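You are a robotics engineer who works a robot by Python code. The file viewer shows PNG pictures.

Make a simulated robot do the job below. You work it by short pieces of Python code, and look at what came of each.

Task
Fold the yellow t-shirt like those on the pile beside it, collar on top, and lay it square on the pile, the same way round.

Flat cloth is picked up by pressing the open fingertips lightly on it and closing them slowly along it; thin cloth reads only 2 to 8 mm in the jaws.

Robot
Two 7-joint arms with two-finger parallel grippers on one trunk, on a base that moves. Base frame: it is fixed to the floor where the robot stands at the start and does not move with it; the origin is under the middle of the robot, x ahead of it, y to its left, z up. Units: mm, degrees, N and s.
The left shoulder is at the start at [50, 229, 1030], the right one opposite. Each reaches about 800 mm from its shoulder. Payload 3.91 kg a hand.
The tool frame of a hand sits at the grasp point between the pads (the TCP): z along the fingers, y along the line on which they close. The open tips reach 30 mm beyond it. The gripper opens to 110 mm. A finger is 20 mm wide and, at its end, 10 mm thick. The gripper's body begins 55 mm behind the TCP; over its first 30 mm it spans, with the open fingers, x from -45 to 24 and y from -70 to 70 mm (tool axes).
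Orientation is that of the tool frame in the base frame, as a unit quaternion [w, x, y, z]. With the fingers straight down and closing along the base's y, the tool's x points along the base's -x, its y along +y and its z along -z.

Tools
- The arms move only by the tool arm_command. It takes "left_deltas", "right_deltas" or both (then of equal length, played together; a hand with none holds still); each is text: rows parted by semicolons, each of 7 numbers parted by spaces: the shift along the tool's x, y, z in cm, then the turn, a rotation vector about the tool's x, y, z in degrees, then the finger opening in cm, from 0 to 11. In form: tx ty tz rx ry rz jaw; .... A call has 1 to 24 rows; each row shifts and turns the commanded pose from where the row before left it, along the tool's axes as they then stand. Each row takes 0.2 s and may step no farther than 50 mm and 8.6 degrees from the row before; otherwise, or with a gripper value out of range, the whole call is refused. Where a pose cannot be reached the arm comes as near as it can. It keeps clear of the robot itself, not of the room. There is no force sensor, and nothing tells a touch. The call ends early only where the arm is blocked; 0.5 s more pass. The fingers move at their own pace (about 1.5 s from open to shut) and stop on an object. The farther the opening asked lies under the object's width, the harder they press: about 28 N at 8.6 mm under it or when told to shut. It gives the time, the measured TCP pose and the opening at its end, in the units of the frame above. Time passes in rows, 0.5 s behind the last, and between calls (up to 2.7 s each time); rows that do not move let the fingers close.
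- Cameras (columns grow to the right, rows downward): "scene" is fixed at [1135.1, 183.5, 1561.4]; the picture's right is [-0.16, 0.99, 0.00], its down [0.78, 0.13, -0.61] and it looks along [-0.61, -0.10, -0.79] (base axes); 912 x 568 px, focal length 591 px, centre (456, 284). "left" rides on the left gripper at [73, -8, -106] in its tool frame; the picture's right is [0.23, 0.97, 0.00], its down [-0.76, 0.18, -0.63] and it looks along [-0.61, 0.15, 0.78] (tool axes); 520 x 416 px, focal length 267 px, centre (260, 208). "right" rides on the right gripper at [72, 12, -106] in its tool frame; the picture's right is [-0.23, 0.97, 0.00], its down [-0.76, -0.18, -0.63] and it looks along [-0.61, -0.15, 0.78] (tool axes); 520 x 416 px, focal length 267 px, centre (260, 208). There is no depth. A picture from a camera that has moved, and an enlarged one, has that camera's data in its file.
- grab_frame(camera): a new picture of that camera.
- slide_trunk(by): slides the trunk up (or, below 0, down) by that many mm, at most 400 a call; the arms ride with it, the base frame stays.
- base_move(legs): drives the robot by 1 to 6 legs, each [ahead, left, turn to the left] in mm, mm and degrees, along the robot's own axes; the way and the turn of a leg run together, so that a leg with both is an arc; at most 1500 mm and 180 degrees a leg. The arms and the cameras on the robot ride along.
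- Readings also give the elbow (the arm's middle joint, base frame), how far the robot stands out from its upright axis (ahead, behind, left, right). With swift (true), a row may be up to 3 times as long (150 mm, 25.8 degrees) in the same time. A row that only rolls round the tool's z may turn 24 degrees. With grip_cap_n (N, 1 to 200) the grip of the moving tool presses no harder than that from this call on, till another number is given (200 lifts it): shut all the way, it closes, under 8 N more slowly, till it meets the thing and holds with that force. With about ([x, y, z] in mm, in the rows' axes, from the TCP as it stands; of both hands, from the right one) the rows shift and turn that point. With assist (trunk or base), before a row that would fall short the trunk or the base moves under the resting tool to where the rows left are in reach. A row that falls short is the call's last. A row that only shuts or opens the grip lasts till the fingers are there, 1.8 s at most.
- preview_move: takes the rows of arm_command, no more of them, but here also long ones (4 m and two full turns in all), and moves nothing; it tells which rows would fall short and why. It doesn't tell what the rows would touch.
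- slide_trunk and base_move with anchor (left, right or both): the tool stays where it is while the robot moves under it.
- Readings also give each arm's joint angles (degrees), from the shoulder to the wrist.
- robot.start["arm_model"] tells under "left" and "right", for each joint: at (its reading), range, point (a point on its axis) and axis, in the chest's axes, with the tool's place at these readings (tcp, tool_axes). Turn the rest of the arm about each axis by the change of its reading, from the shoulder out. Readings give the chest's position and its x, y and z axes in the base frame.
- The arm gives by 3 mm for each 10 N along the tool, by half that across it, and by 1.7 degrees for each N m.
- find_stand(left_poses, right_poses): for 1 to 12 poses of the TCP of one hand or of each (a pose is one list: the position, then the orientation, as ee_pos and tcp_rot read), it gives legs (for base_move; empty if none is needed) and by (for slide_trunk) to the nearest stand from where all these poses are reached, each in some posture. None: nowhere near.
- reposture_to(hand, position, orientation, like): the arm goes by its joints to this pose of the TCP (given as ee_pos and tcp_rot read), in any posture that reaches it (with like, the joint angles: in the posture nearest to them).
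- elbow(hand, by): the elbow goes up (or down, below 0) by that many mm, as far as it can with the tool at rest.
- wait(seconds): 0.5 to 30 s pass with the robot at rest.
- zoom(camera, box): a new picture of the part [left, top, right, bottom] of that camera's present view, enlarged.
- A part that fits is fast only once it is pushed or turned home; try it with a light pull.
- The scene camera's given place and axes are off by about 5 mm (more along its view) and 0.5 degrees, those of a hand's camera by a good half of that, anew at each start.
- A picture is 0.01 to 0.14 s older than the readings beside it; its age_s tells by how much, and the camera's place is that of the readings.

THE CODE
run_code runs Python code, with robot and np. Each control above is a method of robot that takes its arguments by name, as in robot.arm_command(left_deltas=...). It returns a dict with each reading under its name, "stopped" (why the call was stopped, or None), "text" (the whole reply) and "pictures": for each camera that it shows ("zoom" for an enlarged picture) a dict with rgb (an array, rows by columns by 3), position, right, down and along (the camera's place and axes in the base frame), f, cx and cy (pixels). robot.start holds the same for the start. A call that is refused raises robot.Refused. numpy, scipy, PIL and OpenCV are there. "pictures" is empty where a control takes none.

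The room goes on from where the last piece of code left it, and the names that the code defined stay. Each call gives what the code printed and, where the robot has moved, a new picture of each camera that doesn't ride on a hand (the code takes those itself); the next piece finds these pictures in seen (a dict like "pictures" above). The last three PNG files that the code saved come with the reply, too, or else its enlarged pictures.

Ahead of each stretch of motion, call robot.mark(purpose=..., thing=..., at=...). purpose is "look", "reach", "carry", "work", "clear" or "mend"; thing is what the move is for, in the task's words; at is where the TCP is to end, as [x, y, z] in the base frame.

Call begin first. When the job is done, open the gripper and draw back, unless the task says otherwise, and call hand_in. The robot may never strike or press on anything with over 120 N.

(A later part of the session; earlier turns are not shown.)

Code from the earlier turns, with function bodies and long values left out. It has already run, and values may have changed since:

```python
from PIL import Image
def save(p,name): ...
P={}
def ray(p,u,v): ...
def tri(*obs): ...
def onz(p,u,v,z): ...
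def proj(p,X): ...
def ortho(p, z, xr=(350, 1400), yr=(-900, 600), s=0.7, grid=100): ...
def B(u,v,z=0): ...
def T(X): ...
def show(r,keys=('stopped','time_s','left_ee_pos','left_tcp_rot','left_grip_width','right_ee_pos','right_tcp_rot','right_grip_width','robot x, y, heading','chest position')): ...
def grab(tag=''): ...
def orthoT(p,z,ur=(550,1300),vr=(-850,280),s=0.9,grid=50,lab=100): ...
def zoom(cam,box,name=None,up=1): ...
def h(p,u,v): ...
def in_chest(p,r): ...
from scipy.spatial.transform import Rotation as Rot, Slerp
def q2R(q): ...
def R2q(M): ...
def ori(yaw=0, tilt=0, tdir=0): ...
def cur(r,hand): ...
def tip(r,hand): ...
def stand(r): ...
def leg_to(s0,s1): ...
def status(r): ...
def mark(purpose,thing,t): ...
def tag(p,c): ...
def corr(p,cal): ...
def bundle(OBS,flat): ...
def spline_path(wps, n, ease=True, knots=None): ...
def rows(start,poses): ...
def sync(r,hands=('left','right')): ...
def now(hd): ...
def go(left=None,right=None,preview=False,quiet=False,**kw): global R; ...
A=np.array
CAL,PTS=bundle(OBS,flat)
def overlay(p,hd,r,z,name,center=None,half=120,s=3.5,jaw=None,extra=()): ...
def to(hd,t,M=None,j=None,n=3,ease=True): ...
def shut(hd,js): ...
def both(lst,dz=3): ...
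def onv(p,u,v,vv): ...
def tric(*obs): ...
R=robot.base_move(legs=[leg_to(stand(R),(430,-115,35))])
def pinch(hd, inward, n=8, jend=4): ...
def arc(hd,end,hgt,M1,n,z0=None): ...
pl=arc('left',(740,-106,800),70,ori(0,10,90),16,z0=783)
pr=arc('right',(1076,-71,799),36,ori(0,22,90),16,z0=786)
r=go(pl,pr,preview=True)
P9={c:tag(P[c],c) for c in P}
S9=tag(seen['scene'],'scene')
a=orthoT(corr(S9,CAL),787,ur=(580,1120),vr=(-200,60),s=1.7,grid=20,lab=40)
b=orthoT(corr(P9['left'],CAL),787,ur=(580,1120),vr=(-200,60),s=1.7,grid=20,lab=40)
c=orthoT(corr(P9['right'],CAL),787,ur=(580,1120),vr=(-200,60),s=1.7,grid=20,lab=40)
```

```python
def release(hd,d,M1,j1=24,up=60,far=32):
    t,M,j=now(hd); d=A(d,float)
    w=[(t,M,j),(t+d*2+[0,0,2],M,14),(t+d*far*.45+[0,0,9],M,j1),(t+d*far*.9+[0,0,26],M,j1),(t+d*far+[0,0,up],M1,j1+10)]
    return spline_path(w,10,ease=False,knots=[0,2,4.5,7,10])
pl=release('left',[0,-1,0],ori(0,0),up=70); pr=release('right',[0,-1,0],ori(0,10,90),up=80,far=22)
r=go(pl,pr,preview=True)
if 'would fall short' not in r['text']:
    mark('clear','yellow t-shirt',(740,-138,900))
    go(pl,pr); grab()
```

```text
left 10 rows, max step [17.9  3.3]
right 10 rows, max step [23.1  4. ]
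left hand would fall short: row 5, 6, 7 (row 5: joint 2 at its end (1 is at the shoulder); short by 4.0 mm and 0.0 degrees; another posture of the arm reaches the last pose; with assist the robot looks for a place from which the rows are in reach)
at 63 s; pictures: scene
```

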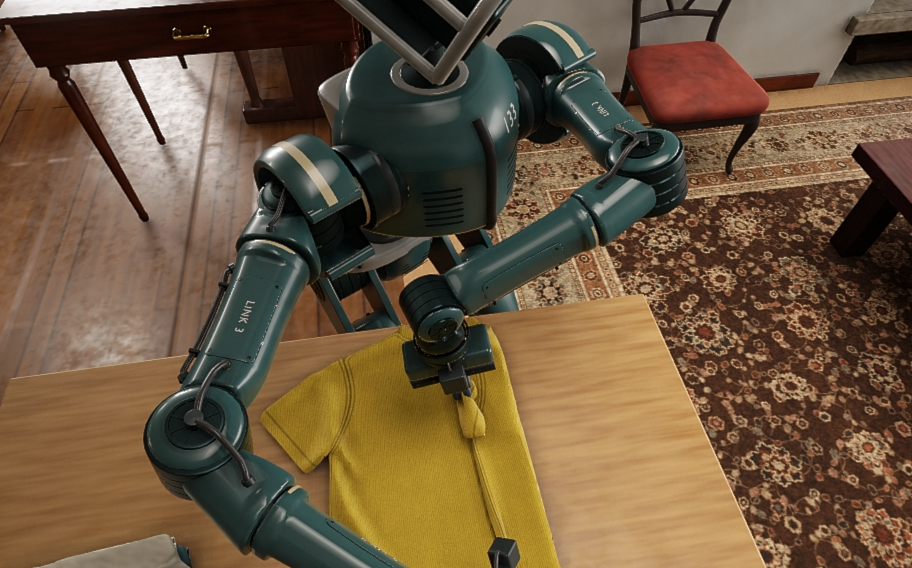

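```python
def release(hd,d,M1,j1=24,up=60,far=32,early=False):
    t,M,j=now(hd); d=A(d,float); sl=Slerp([0,1],Rot.from_matrix([M,M1])); f=(.1,.5,.9) if early else (0,0,.2)
    m=lambda s: sl(s).as_matrix()
    w=[(t,M,j),(t+d*2+[0,0,2],m(f[0]),14),(t+d*far*.45+[0,0,9],m(f[1]),j1),(t+d*far*.9+[0,0,26],m(f[2]),j1),(t+d*far+[0,0,up],M1,j1+10)]
    return spline_path(w,10,ease=False,knots=[0,2,4.5,7,10])
pl=release('left',[0,-1,0],ori(0,0),up=70,early=True); pr=release('right',[0,-1,0],ori(0,10,90),up=80,far=22)
r=go(pl,pr,preview=True)
if 'would fall short' not in r['text']:
    mark('clear','yellow t-shirt',(740,-138,900))
    go(pl,pr); grab()
```

```text
left 10 rows, max step [17.8  1.6]
right 10 rows, max step [22.9  3.2]
every row is in reach
left 10 rows, max step [17.8  1.6]
right 10 rows, max step [22.9  3.2]
t 65.6 stopped None stand [ 422.5 -111.1   31.6] chest z 1031.3
left tip [ 740.4 -137.5  869.7] z [-0.001  0.004 -1.   ] y [-0.002  1.     0.004] jaw 33.5 q [107.2, -19.7, -91.2, 86.8, -73.3, 84.2, -106.1] elb [ 640.  143. 1115.]
right tip [1076.3  -92.5  879. ] z [ 0.001  0.169 -0.986] y [0.    0.986 0.169] jaw 34.3 q [105.9, 48.0, -104.7, 70.6, -73.3, 83.0, -127.5] elb [ 879. -357. 1087.]
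  err left [ 0.4  0.5 -0.3] [0.2 0.1 0.1]
  err right [0.3 0.5 0. ] [-0.2 -0.1 -0. ]
at 66 s; pictures: scene, left.png, right.png
```

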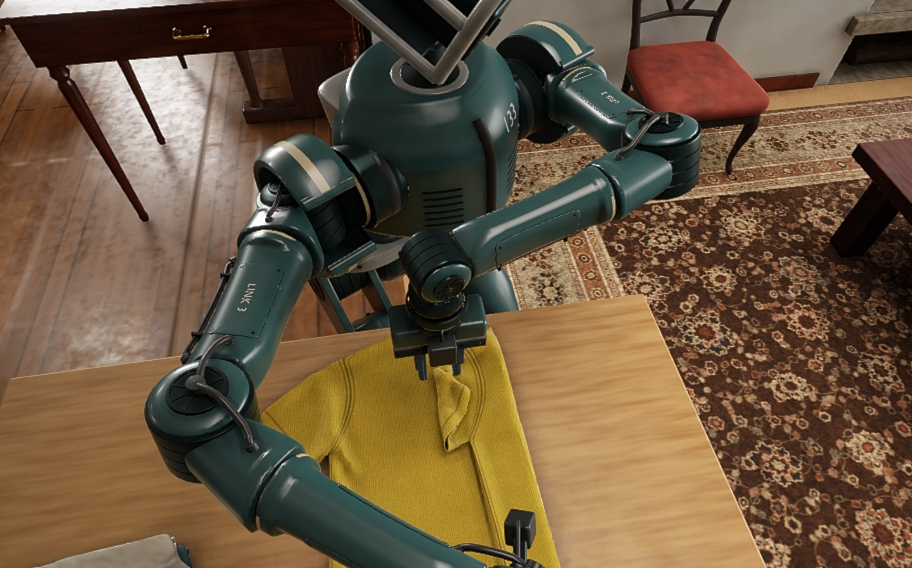

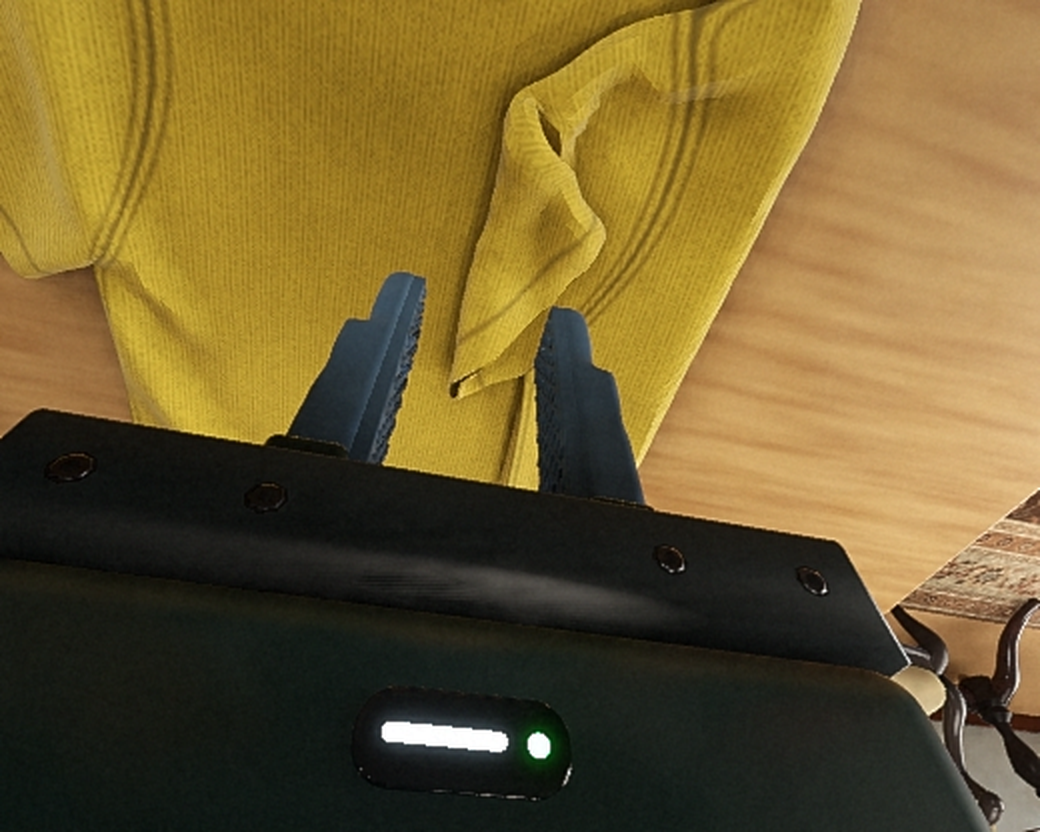

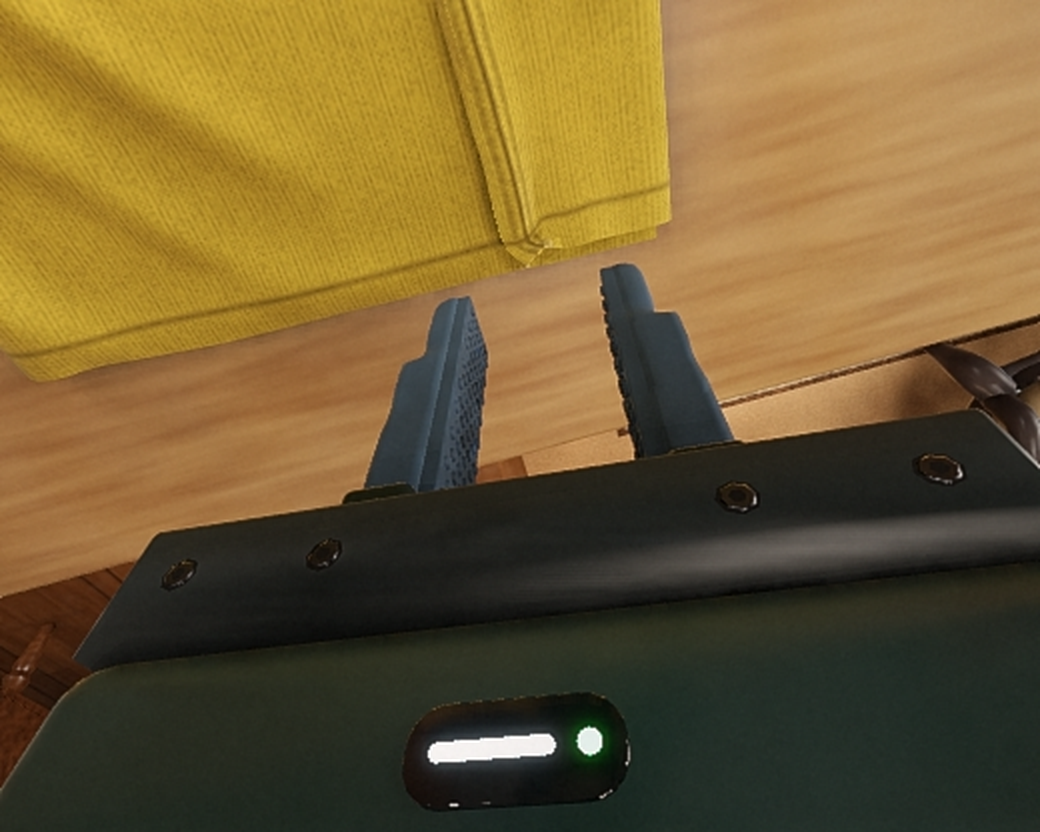

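```python
P10={c:tag(P[c],c) for c in P}; S10=tag(seen['scene'],'scene')
ZA=tag(zoom('left',[200,0,380,144+60],'z1.png',2),'left'); ZB=tag(zoom('scene',[400,340,540,470],'z2.png'),'scene')
b=orthoT(corr(P10['left'],CAL),787,ur=(620,1140),vr=(-400,20),s=1.5,grid=20,lab=40)
c=orthoT(corr(P10['right'],CAL),787,ur=(620,1140),vr=(-400,20),s=1.5,grid=20,lab=40)
Image.fromarray(np.hstack([b,c])).save('o.png')
```

```text
at 66 s; pictures: z1.png, z2.png, o.png
```

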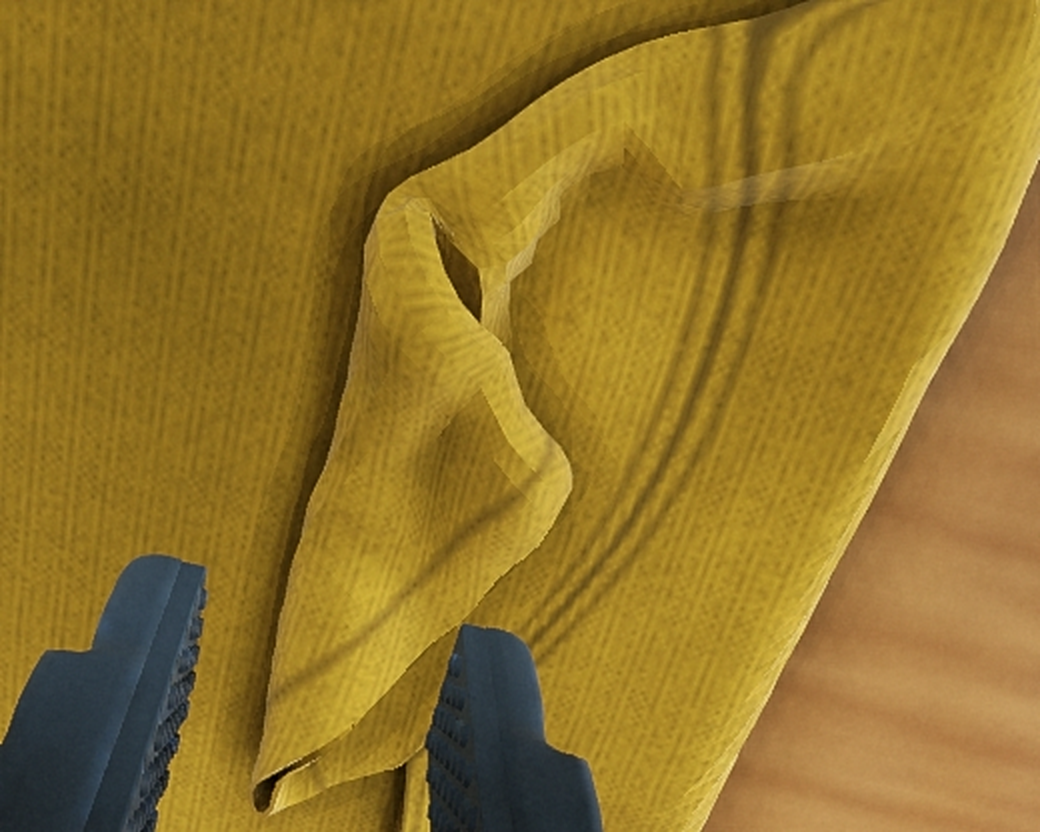

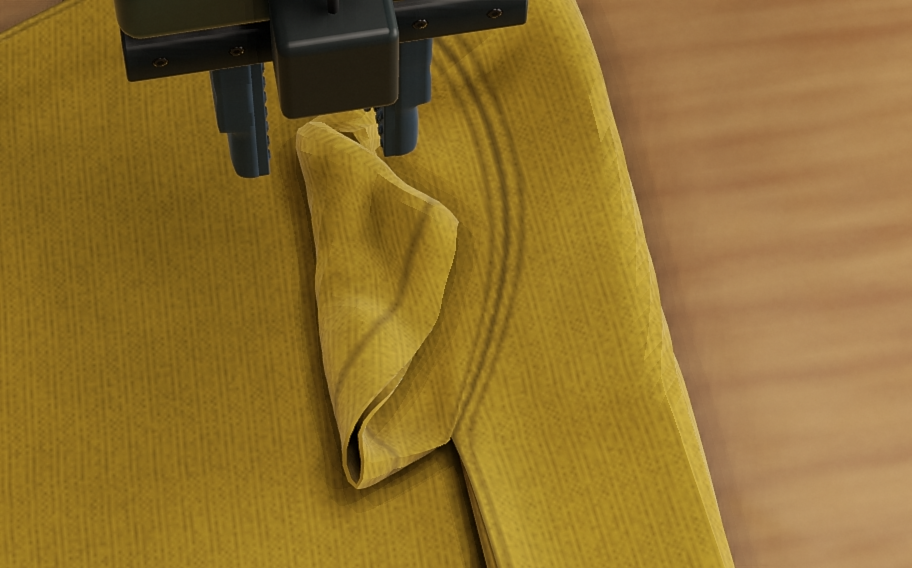

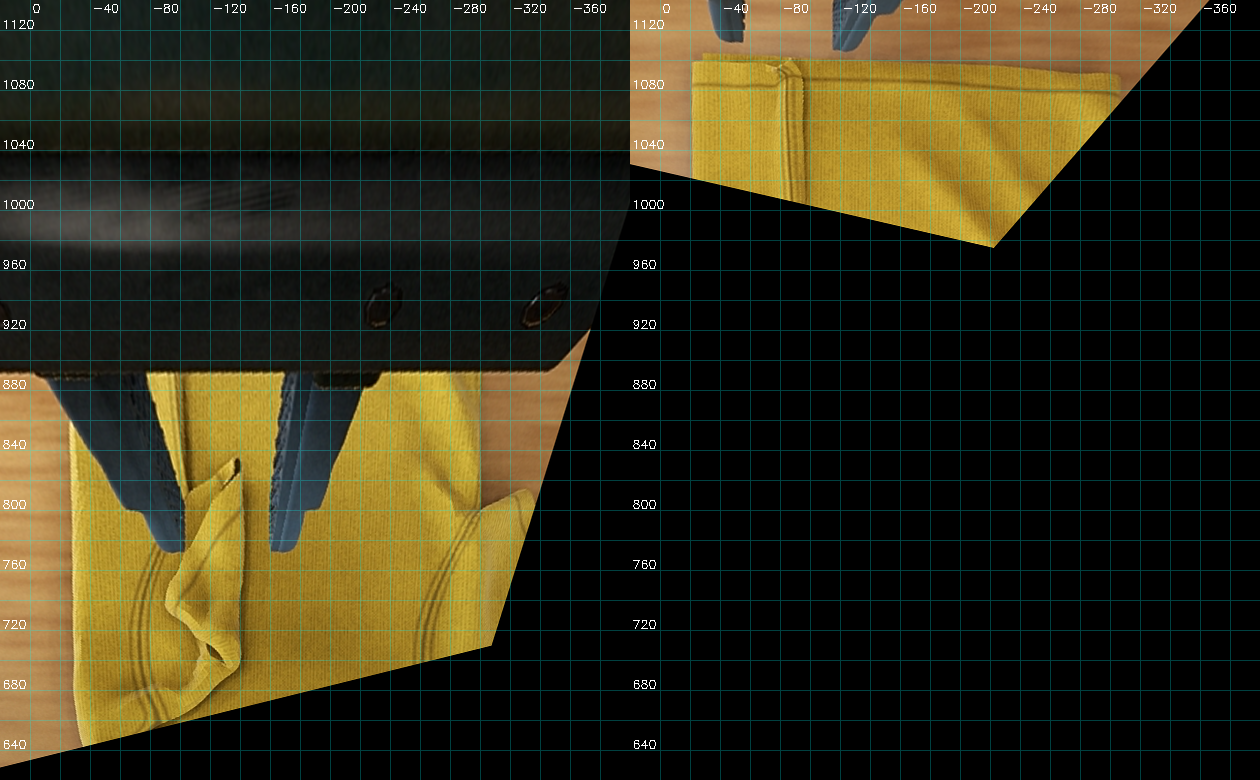

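```python
print('tip',tric(h(ZA,570,478),(ZB,458,222)))
print('seam/top',tric(h(ZA,548,462),(ZB,433,205)))
print('low corner',tric(h(ZA,262,810),(ZB,358,488)))
print('top corner',tric(h(ZA,405,200),(ZB,305,124)))
print('pit',tric(h(ZA,420,752),(ZB,453,439)))
```

```text
tip (array([734.9, -91.3, 788. ]), [0.1, 0.1])
seam/top (array([730.8, -98.8, 794.9]), [0.6, 0.6])
low corner (array([ 825.1, -138.9,  798.6]), [0.4, 0.4])
top corner (array([ 694.2, -136.6,  796. ]), [0.4, 0.4])
pit (array([ 808.4, -104.8,  785.4]), [1.4, 1.4])
at 66 s; pictures: none, as the robot has not moved
```

```python
def fpt(u,v,z,tl,j):
    M=ori(0,tl,-90); return (A([u,v,z])-M[:,1]*j/2,M,j)
w=[now('left'),fpt(730,-76,825,0,78),fpt(728,-70,797,0,78),fpt(728,-78,789.5,2,78),fpt(728,-115,790.5,8,78),fpt(728,-155,795,17,78),fpt(728,-188,808,25,78),fpt(735,-195,850,25,70)]
pl=spline_path(w,22,knots=[0,4.5,7,9,12,15,18.5,22],ease=False)
r=go(pl,None,preview=True)
if 'would fall short' not in r['text']:
    mark('mend','yellow t-shirt left sleeve',(735,-215,890))
    go(pl,None); grab()
```

```text
left 22 rows, max step [14.3  3. ]
every row is in reach
left 22 rows, max step [14.3  3. ]
t 70.4 stopped None stand [ 422.5 -111.1   31.6] chest z 1031.3
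left tip [ 735.3 -226.6  865.1] z [-0.002 -0.421 -0.907] y [ 0.002  0.907 -0.421] jaw 69.7 q [95.5, -18.9, -87.6, 89.4, -78.7, 66.5, -104.5] elb [ 648.  153. 1059.]
right tip [1076.2  -92.3  878.7] z [ 0.002  0.171 -0.985] y [-0.002  0.985  0.171] jaw 34.3 q [105.8, 48.0, -104.7, 70.6, -73.3, 82.9, -127.5] elb [ 879. -357. 1087.]
  err left [0.3 0.1 0.3] [ 0.1  0.1 -0.1]
  err right [ 0.2  0.7 -0.3] [-0.1 -0.1  0.1]
at 70 s; pictures: scene, left.png, right.png
```

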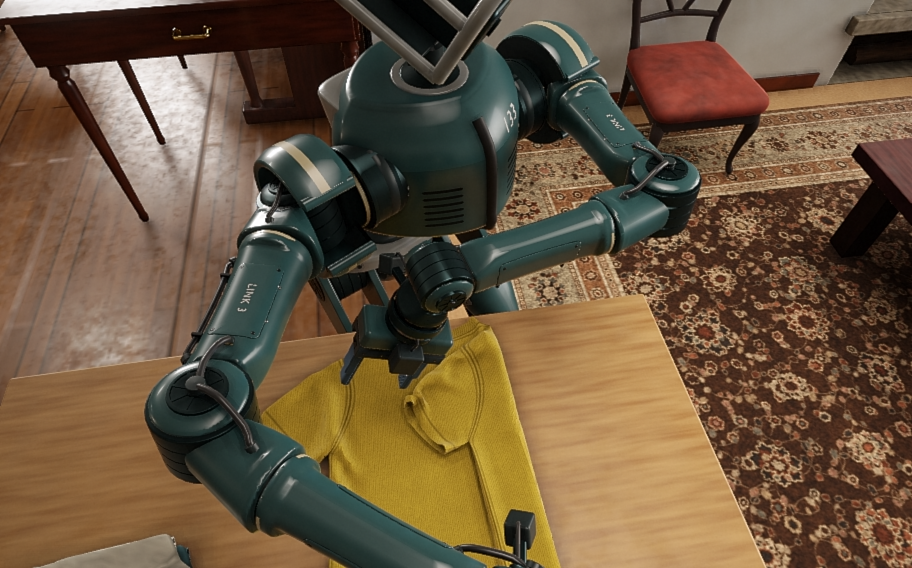

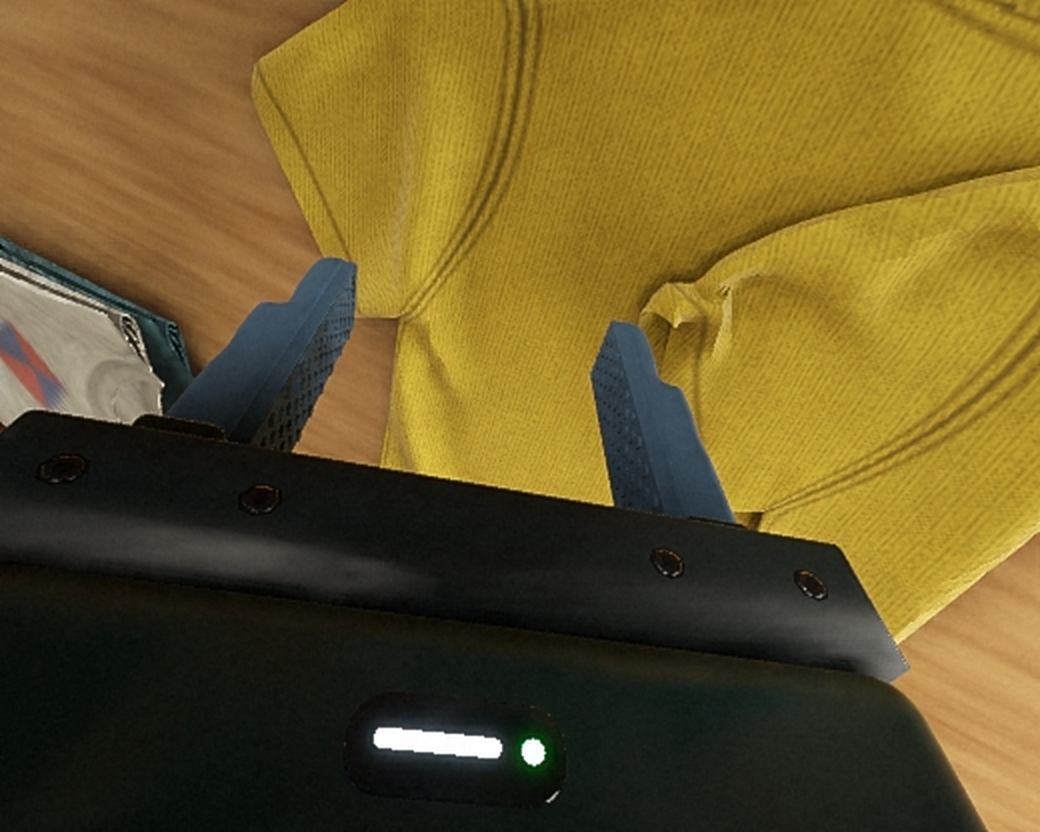

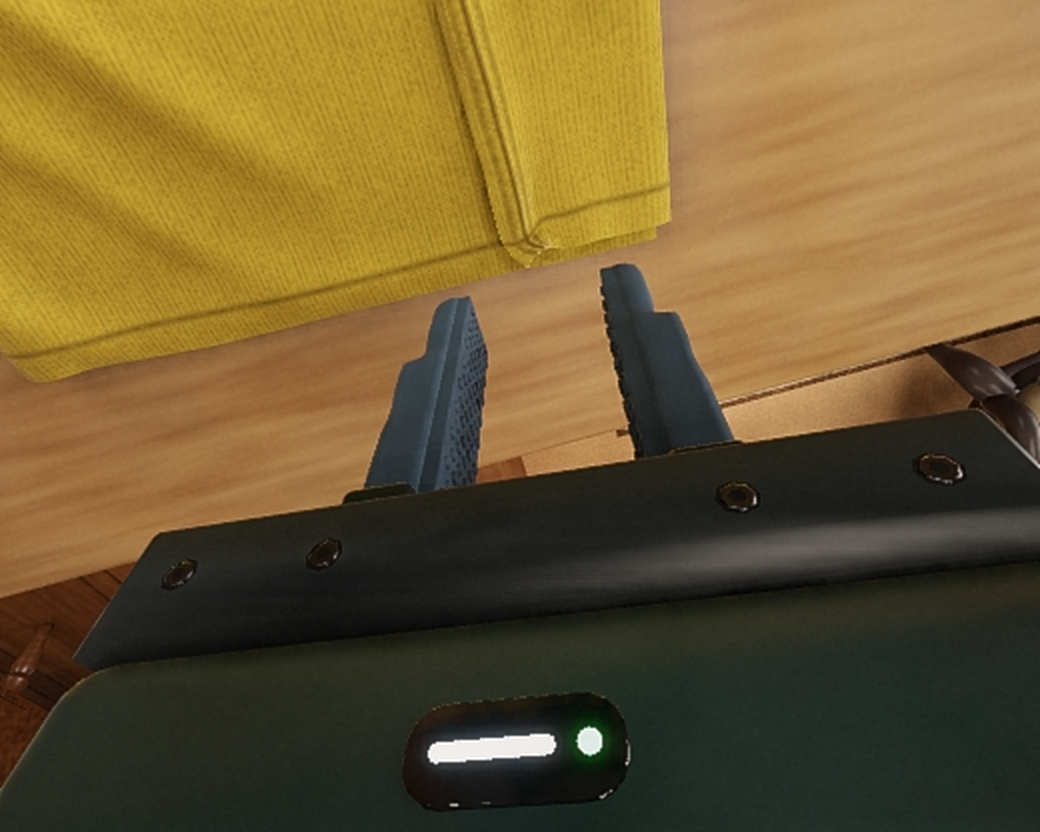

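```python
S11=tag(seen['scene'],'scene')
Image.fromarray(orthoT(corr(S11,CAL),786,ur=(560,1060),vr=(-450,50),s=1.8,grid=20,lab=40)).save('o.png')
mark('reach','yellow t-shirt right side',(760,-355,870))
R=robot.base_move(legs=[leg_to(stand(R),(415,-140,-30))]); status(R); sync(R)
def rel(x,y,z,s=None):
    s=stand(R) if s is None else s; a=np.radians(s[2]); return A([s[0]+x*np.cos(a)-y*np.sin(a),s[1]+x*np.sin(a)+y*np.cos(a),z])
```

```text
t 73.6 stopped None stand [ 412.5 -143.3  -30.6] chest z 1031.3
left tip [ 461.3 -474.9  864.7] z [-0.374 -0.195 -0.907] y [ 0.802  0.424 -0.422] jaw 69.7 q [95.4, -18.9, -87.7, 89.4, -78.7, 66.5, -104.4] elb [ 757. -221. 1059.]
right tip [ 739.3 -713.4  878.5] z [ 0.153  0.079 -0.985] y [0.87  0.463 0.172] jaw 34.3 q [105.8, 48.1, -104.7, 70.7, -73.3, 82.9, -127.5] elb [ 413. -663. 1087.]
at 74 s; pictures: scene, o.png
```

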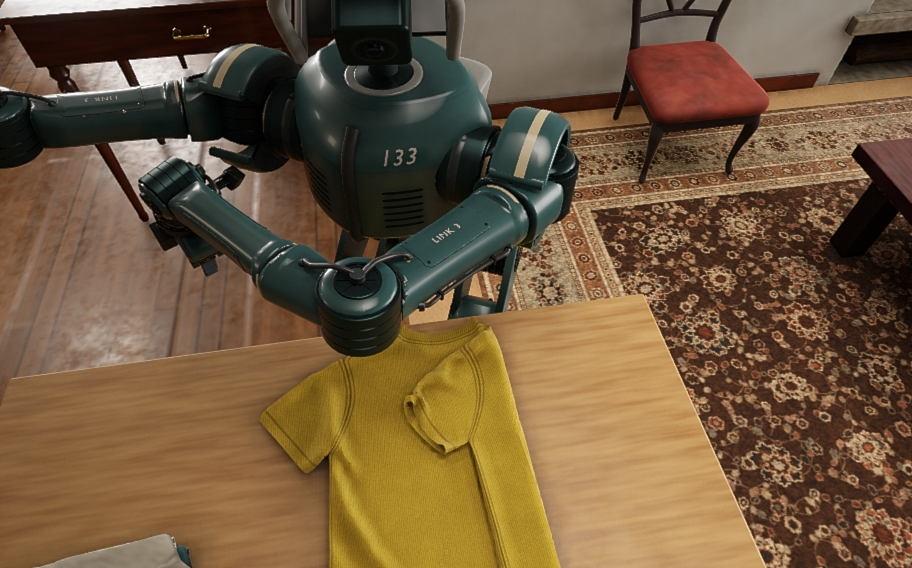

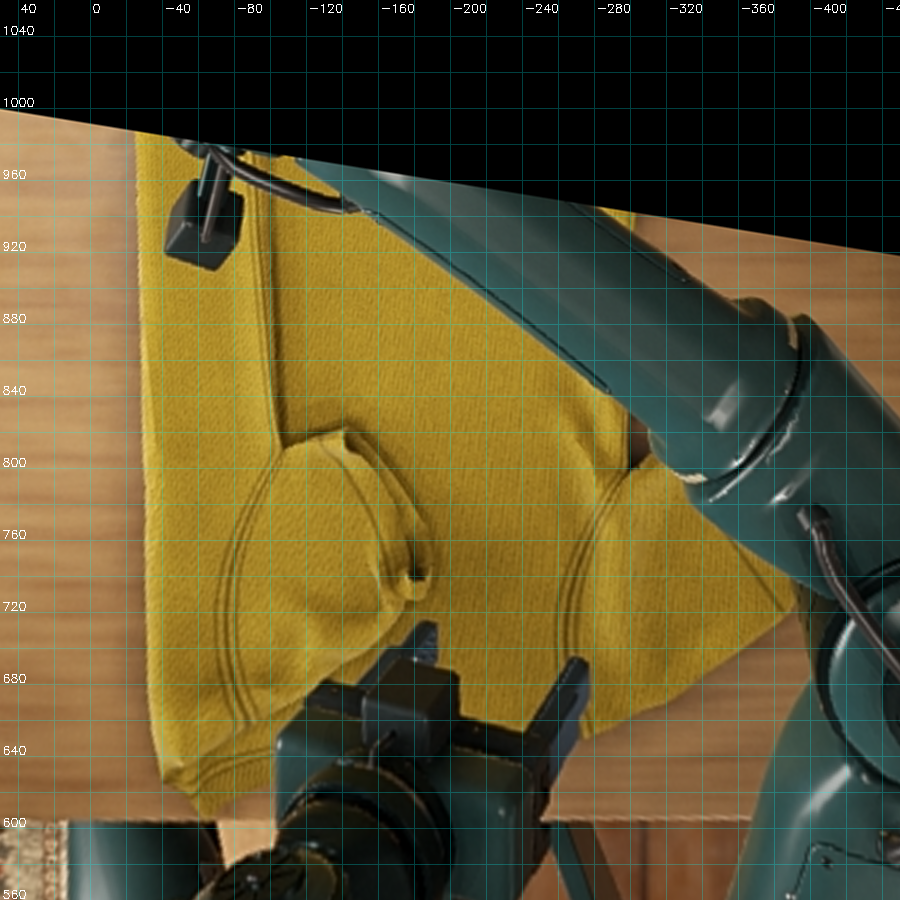

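```python
gR=A([743,-373,0.]); gL=A([1070,-290,0.])
pl=spline_path([now('left'),(A([600,-370,880]),ori(-40,12,-140),60),(A([830,-280,885]),ori(-15,0,0),48),(gL+[0,0,842],ori(0,6,0),40)],20,knots=[0,.25,.55,1])
pr=spline_path([now('right'),(A([740,-680,880]),ori(-52,8,30),36),(A([738,-560,878]),ori(-32,3,30),42),(gR+[0,0,842],ori(0),48)],20,knots=[0,.3,.6,1])
print(min(np.linalg.norm((a[0]-220*a[1][:,2]-b[0]+220*b[1][:,2])) for a,b in zip(pl,pr)),min(np.linalg.norm(a[0]-b[0]) for a,b in zip(pl,pr)))
r=go(pl,pr,preview=True)
if 'would fall short' not in r['text']:
    go(pl,pr); grab(); P12={c:tag(P[c],c) for c in P}
    a=overlay(corr(P12['left'],CAL),'left',R,785,None,half=90);b=overlay(corr(P12['right'],CAL),'right',R,786,None,half=90)
    Image.fromarray(np.hstack([a,b])).save('o.png')
```

```text
299.79057415001694 298.730770517357
left 20 rows, max step [49.3  5.7]
right 20 rows, max step [28.   4.5]
every row is in reach
left 20 rows, max step [49.3  5.7]
right 20 rows, max step [28.   4.5]
t 78.2 stopped None stand [ 412.5 -143.3  -30.6] chest z 1032.0
left tip [1069.5 -290.7  842.5] z [ 0.106  0.003 -0.994] y [0.001 1.    0.003] jaw 40.6 q [97.3, 20.2, -101.0, 48.5, -84.4, 85.3, -121.7] elb [ 871.  -47. 1066.]
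right tip [ 742.7 -373.3  841.8] z [ 0.002 -0.    -1.   ] y [ 0.003  1.    -0.   ] jaw 48.1 q [105.1, 20.6, -101.5, 104.5, -77.7, 80.7, -128.9] elb [ 540. -592. 1106.]
  err left [-0.5 -0.7  0.5] [ 0.2 -0.1 -0.1]
  err right [-0.3 -0.3 -0.2] [-0.  -0.1 -0.2]
at 78 s; pictures: scene, left.png, right.png, o.png
```

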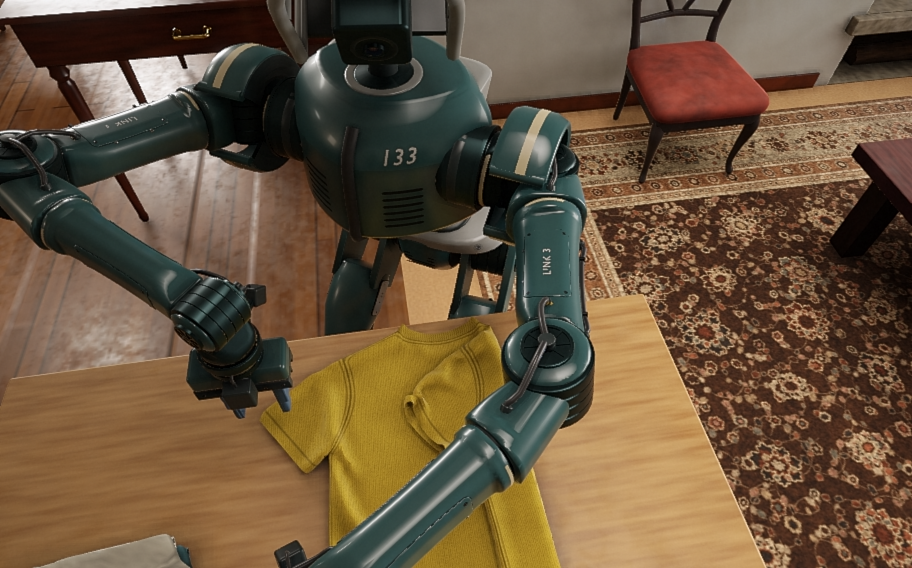

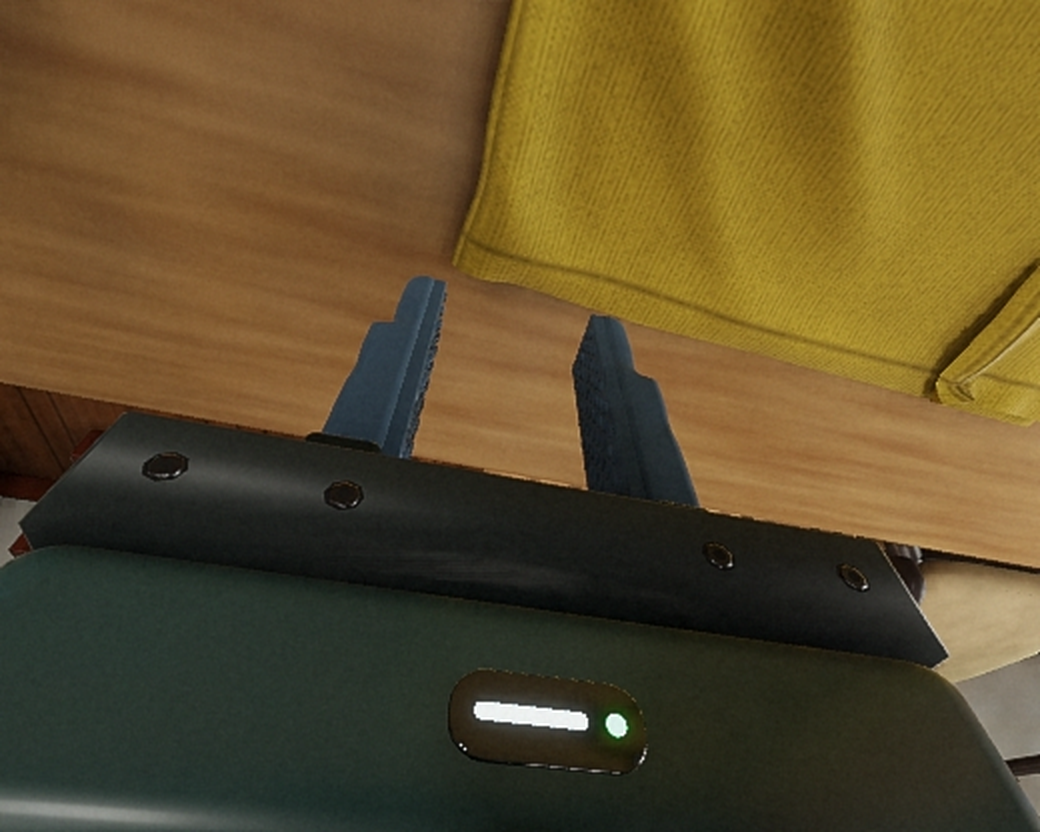

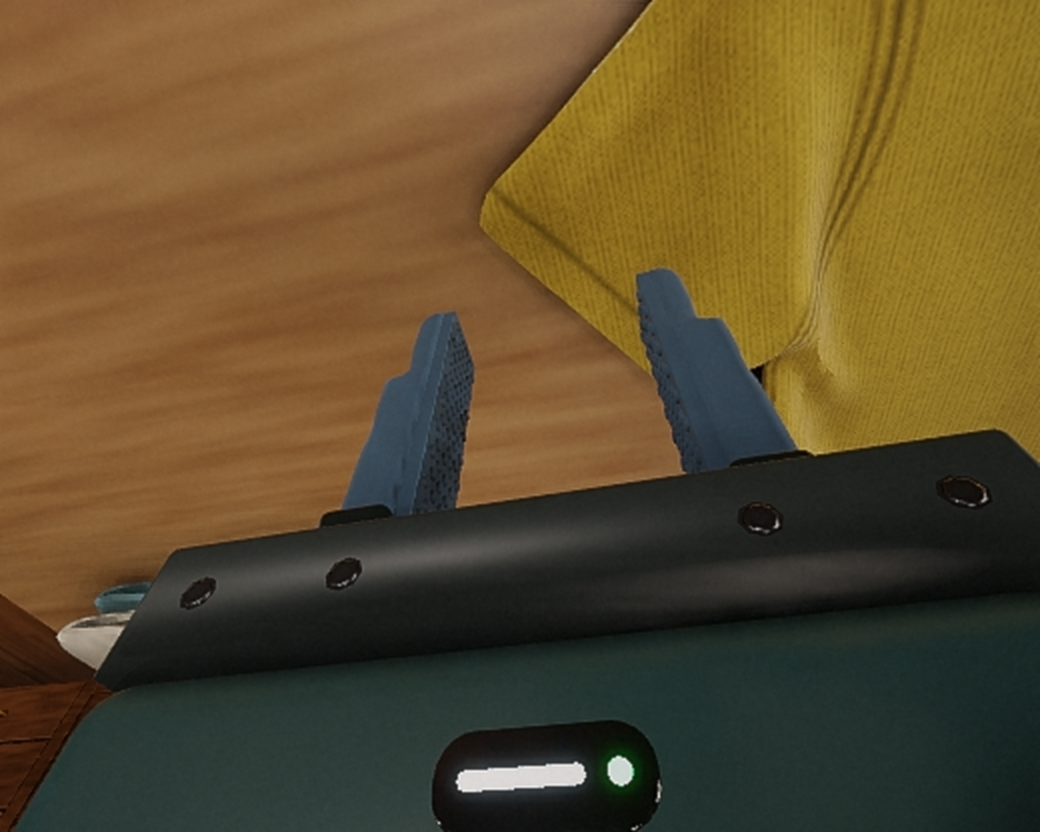

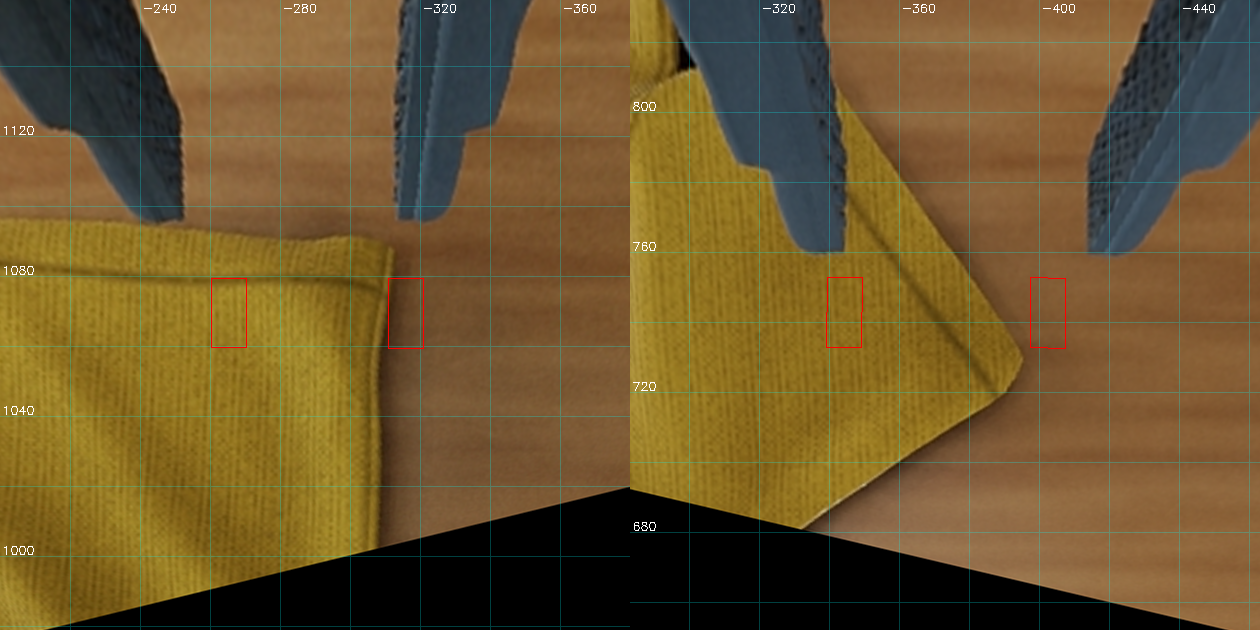

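```python
gL=A([1070,-302,0.]); gR=A([739,-379,0.])
pl=spline_path([now('left'),(gL+[0,0,805],ori(0,3,0),38),(gL+[0,0,779.5],ori(0,2,0),38)],6)
pr=spline_path([now('right'),(gR+[0,0,805],ori(0),45),(gR+[0,0,782],ori(0),45)],6)
mark('reach','yellow t-shirt right cuff and hem corner',gR+[0,0,812])
go(pl,pr); grab()
```

```text
left 6 rows, max step [14.1  1.1]
right 6 rows, max step [13.3  0. ]
t 79.7 stopped None stand [ 412.4 -143.4  -30.6] chest z 1032.3
left tip [1070.1 -302.6  782.2] z [ 0.038 -0.    -0.999] y [ 0.001  1.    -0.   ] jaw 38.0 q [90.2, 14.1, -100.4, 36.1, -83.2, 82.8, -127.8] elb [ 864.  -79. 1030.]
right tip [ 738.8 -379.7  785. ] z [ 0.004  0.001 -1.   ] y [-0.001  1.     0.001] jaw 45.0 q [99.4, 21.2, -105.6, 105.5, -84.7, 75.8, -128.1] elb [ 542. -597. 1075.]
  err left [ 0.1 -0.6  2.7] [-0.  -0.2 -0.1]
  err right [-0.2 -0.7  3. ] [ 0.1 -0.2  0. ]
at 80 s; pictures: scene, left.png, right.png
```

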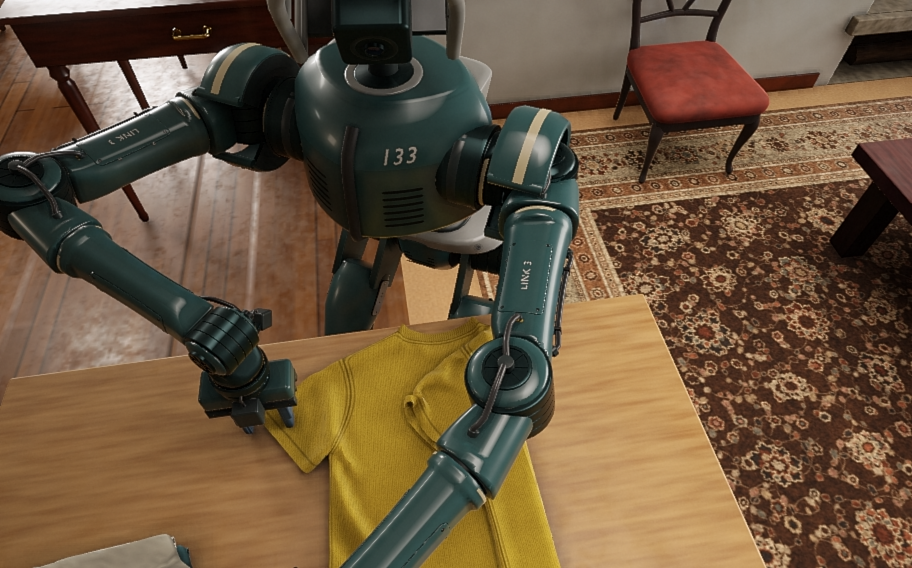

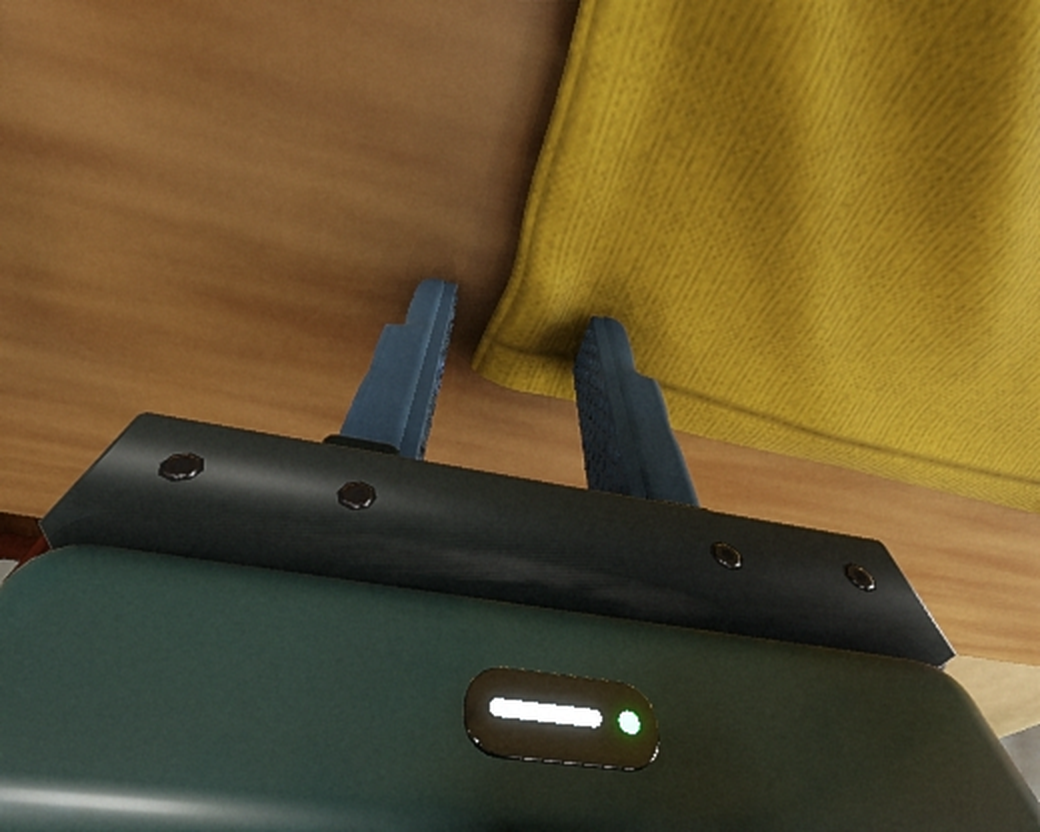

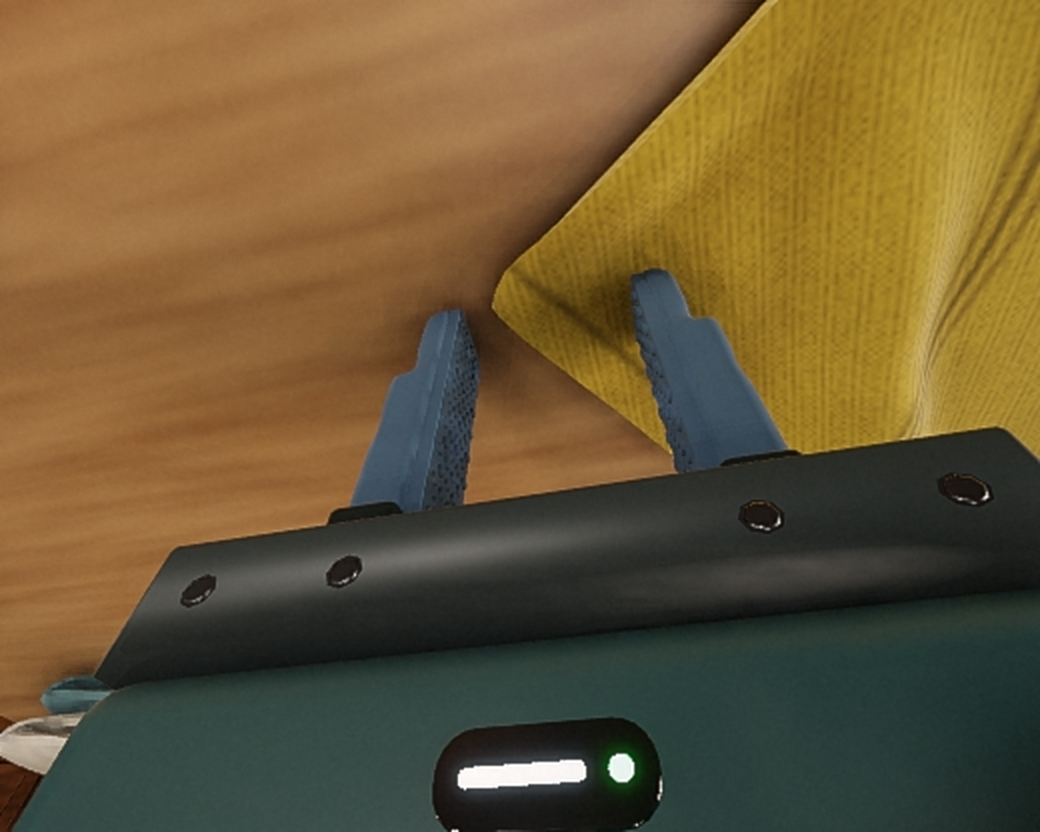

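```python
go(pinch('left',[0,.65,0],n=5),pinch('right',[0,.56,0],n=5)); grab()
```

```text
left 6 rows, max step [2.2 0. ]
right 6 rows, max step [2.3 0. ]
t 86.2 stopped None stand [ 412.5 -143.3  -30.6] chest z 1032.1
left tip [1069.8 -292.2  782.2] z [ 0.035  0.002 -0.999] y [0.003 1.    0.002] jaw 2.9 q [90.5, 16.7, -100.5, 39.8, -83.4, 82.8, -126.9] elb [ 868.  -66. 1031.]
right tip [ 738.9 -368.5  784.7] z [ 0.006 -0.001 -1.   ] y [-0.001  1.    -0.001] jaw 4.7 q [99.4, 19.6, -105.4, 105.7, -84.9, 75.9, -126.3] elb [ 549. -591. 1075.]
  err left [-0.2 -1.2  2.7] [ 0.1  0.  -0.2]
  err right [-0.1 -1.   2.7] [-0.1 -0.3  0. ]
at 86 s; pictures: scene, left.png, right.png
```

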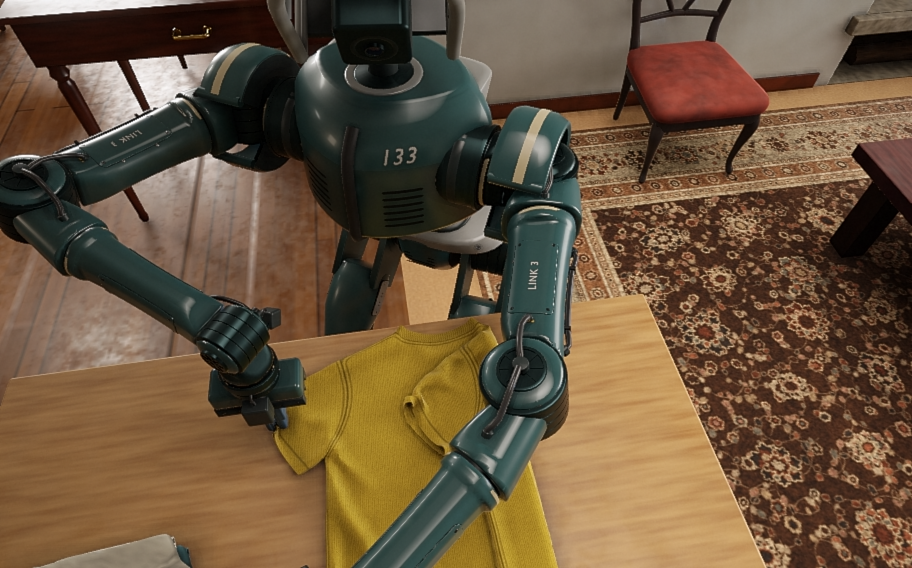

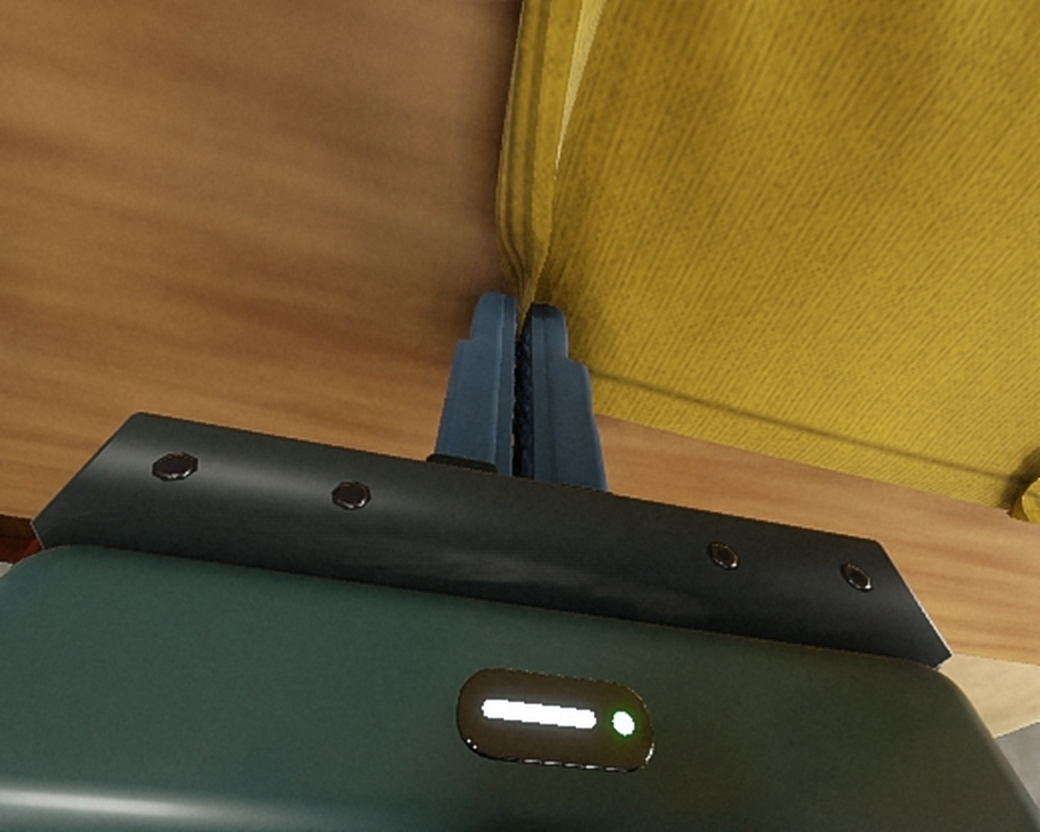

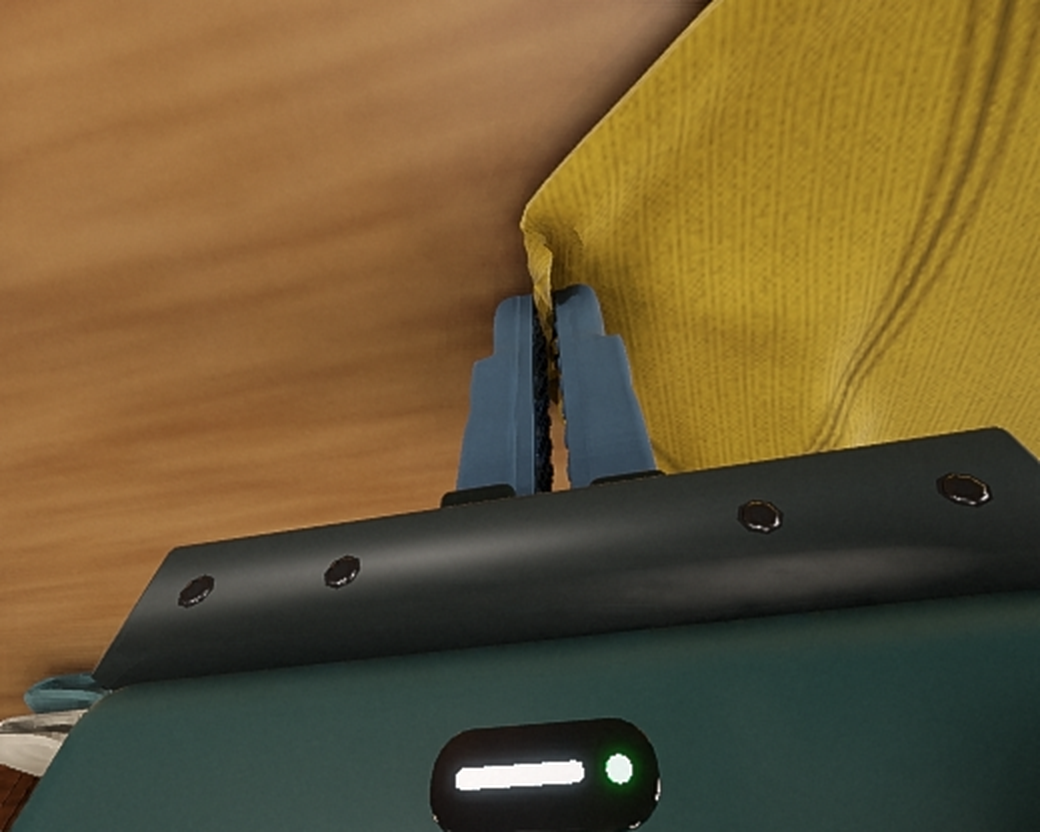

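```python
pl=arc('left',(1068,-153,797),52,ori(0,24,-90),19,z0=783); pr=arc('right',(735,-88,808),115,ori(0,5,90),19,z0=786)
r=go(pl,pr,preview=True)
if 'would fall short' not in r['text']:
    mark('work','yellow t-shirt: fold the right side in',(735,-90,838))
    go(pl,pr); grab()
    P13={c:tag(P[c],c) for c in P}; S13=tag(robot.grab_frame(camera='scene')['pictures']['scene'],'scene')
    ims=[orthoT(corr(p,CAL),788,ur=(580,1120),vr=(-270,10),s=1.6,grid=20,lab=40) for p in (S13,P13['left'],P13['right'])]
    Image.fromarray(np.hstack(ims)).save('o.png')
```

```text
left 19 rows, max step [15.2  1.6]
right 19 rows, max step [28.9  0.3]
every row is in reach
left 19 rows, max step [15.2  1.6]
right 19 rows, max step [28.9  0.3]
t 90.4 stopped None stand [ 412.5 -143.3  -30.6] chest z 1033.5
left tip [1068.5 -153.7  797.8] z [-0.    -0.404 -0.915] y [-0.001  0.915 -0.404] jaw 2.6 q [87.2, 57.2, -92.1, 75.7, -73.8, 67.6, -134.7] elb [ 857.  149. 1024.]
right tip [734.5 -88.7 807.5] z [ 0.     0.089 -0.996] y [0.001 0.996 0.089] jaw 4.4 q [103.1, -22.7, -99.8, 86.2, -75.2, 71.3, -104.8] elb [ 642. -387. 1094.]
  err left [ 0.5 -0.7  0.8] [0.2 0.  0.1]
  err right [-0.5 -0.7 -0.5] [ 0.1 -0.  -0.1]
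at 90 s; pictures: scene, left.png, right.png, o.png
```

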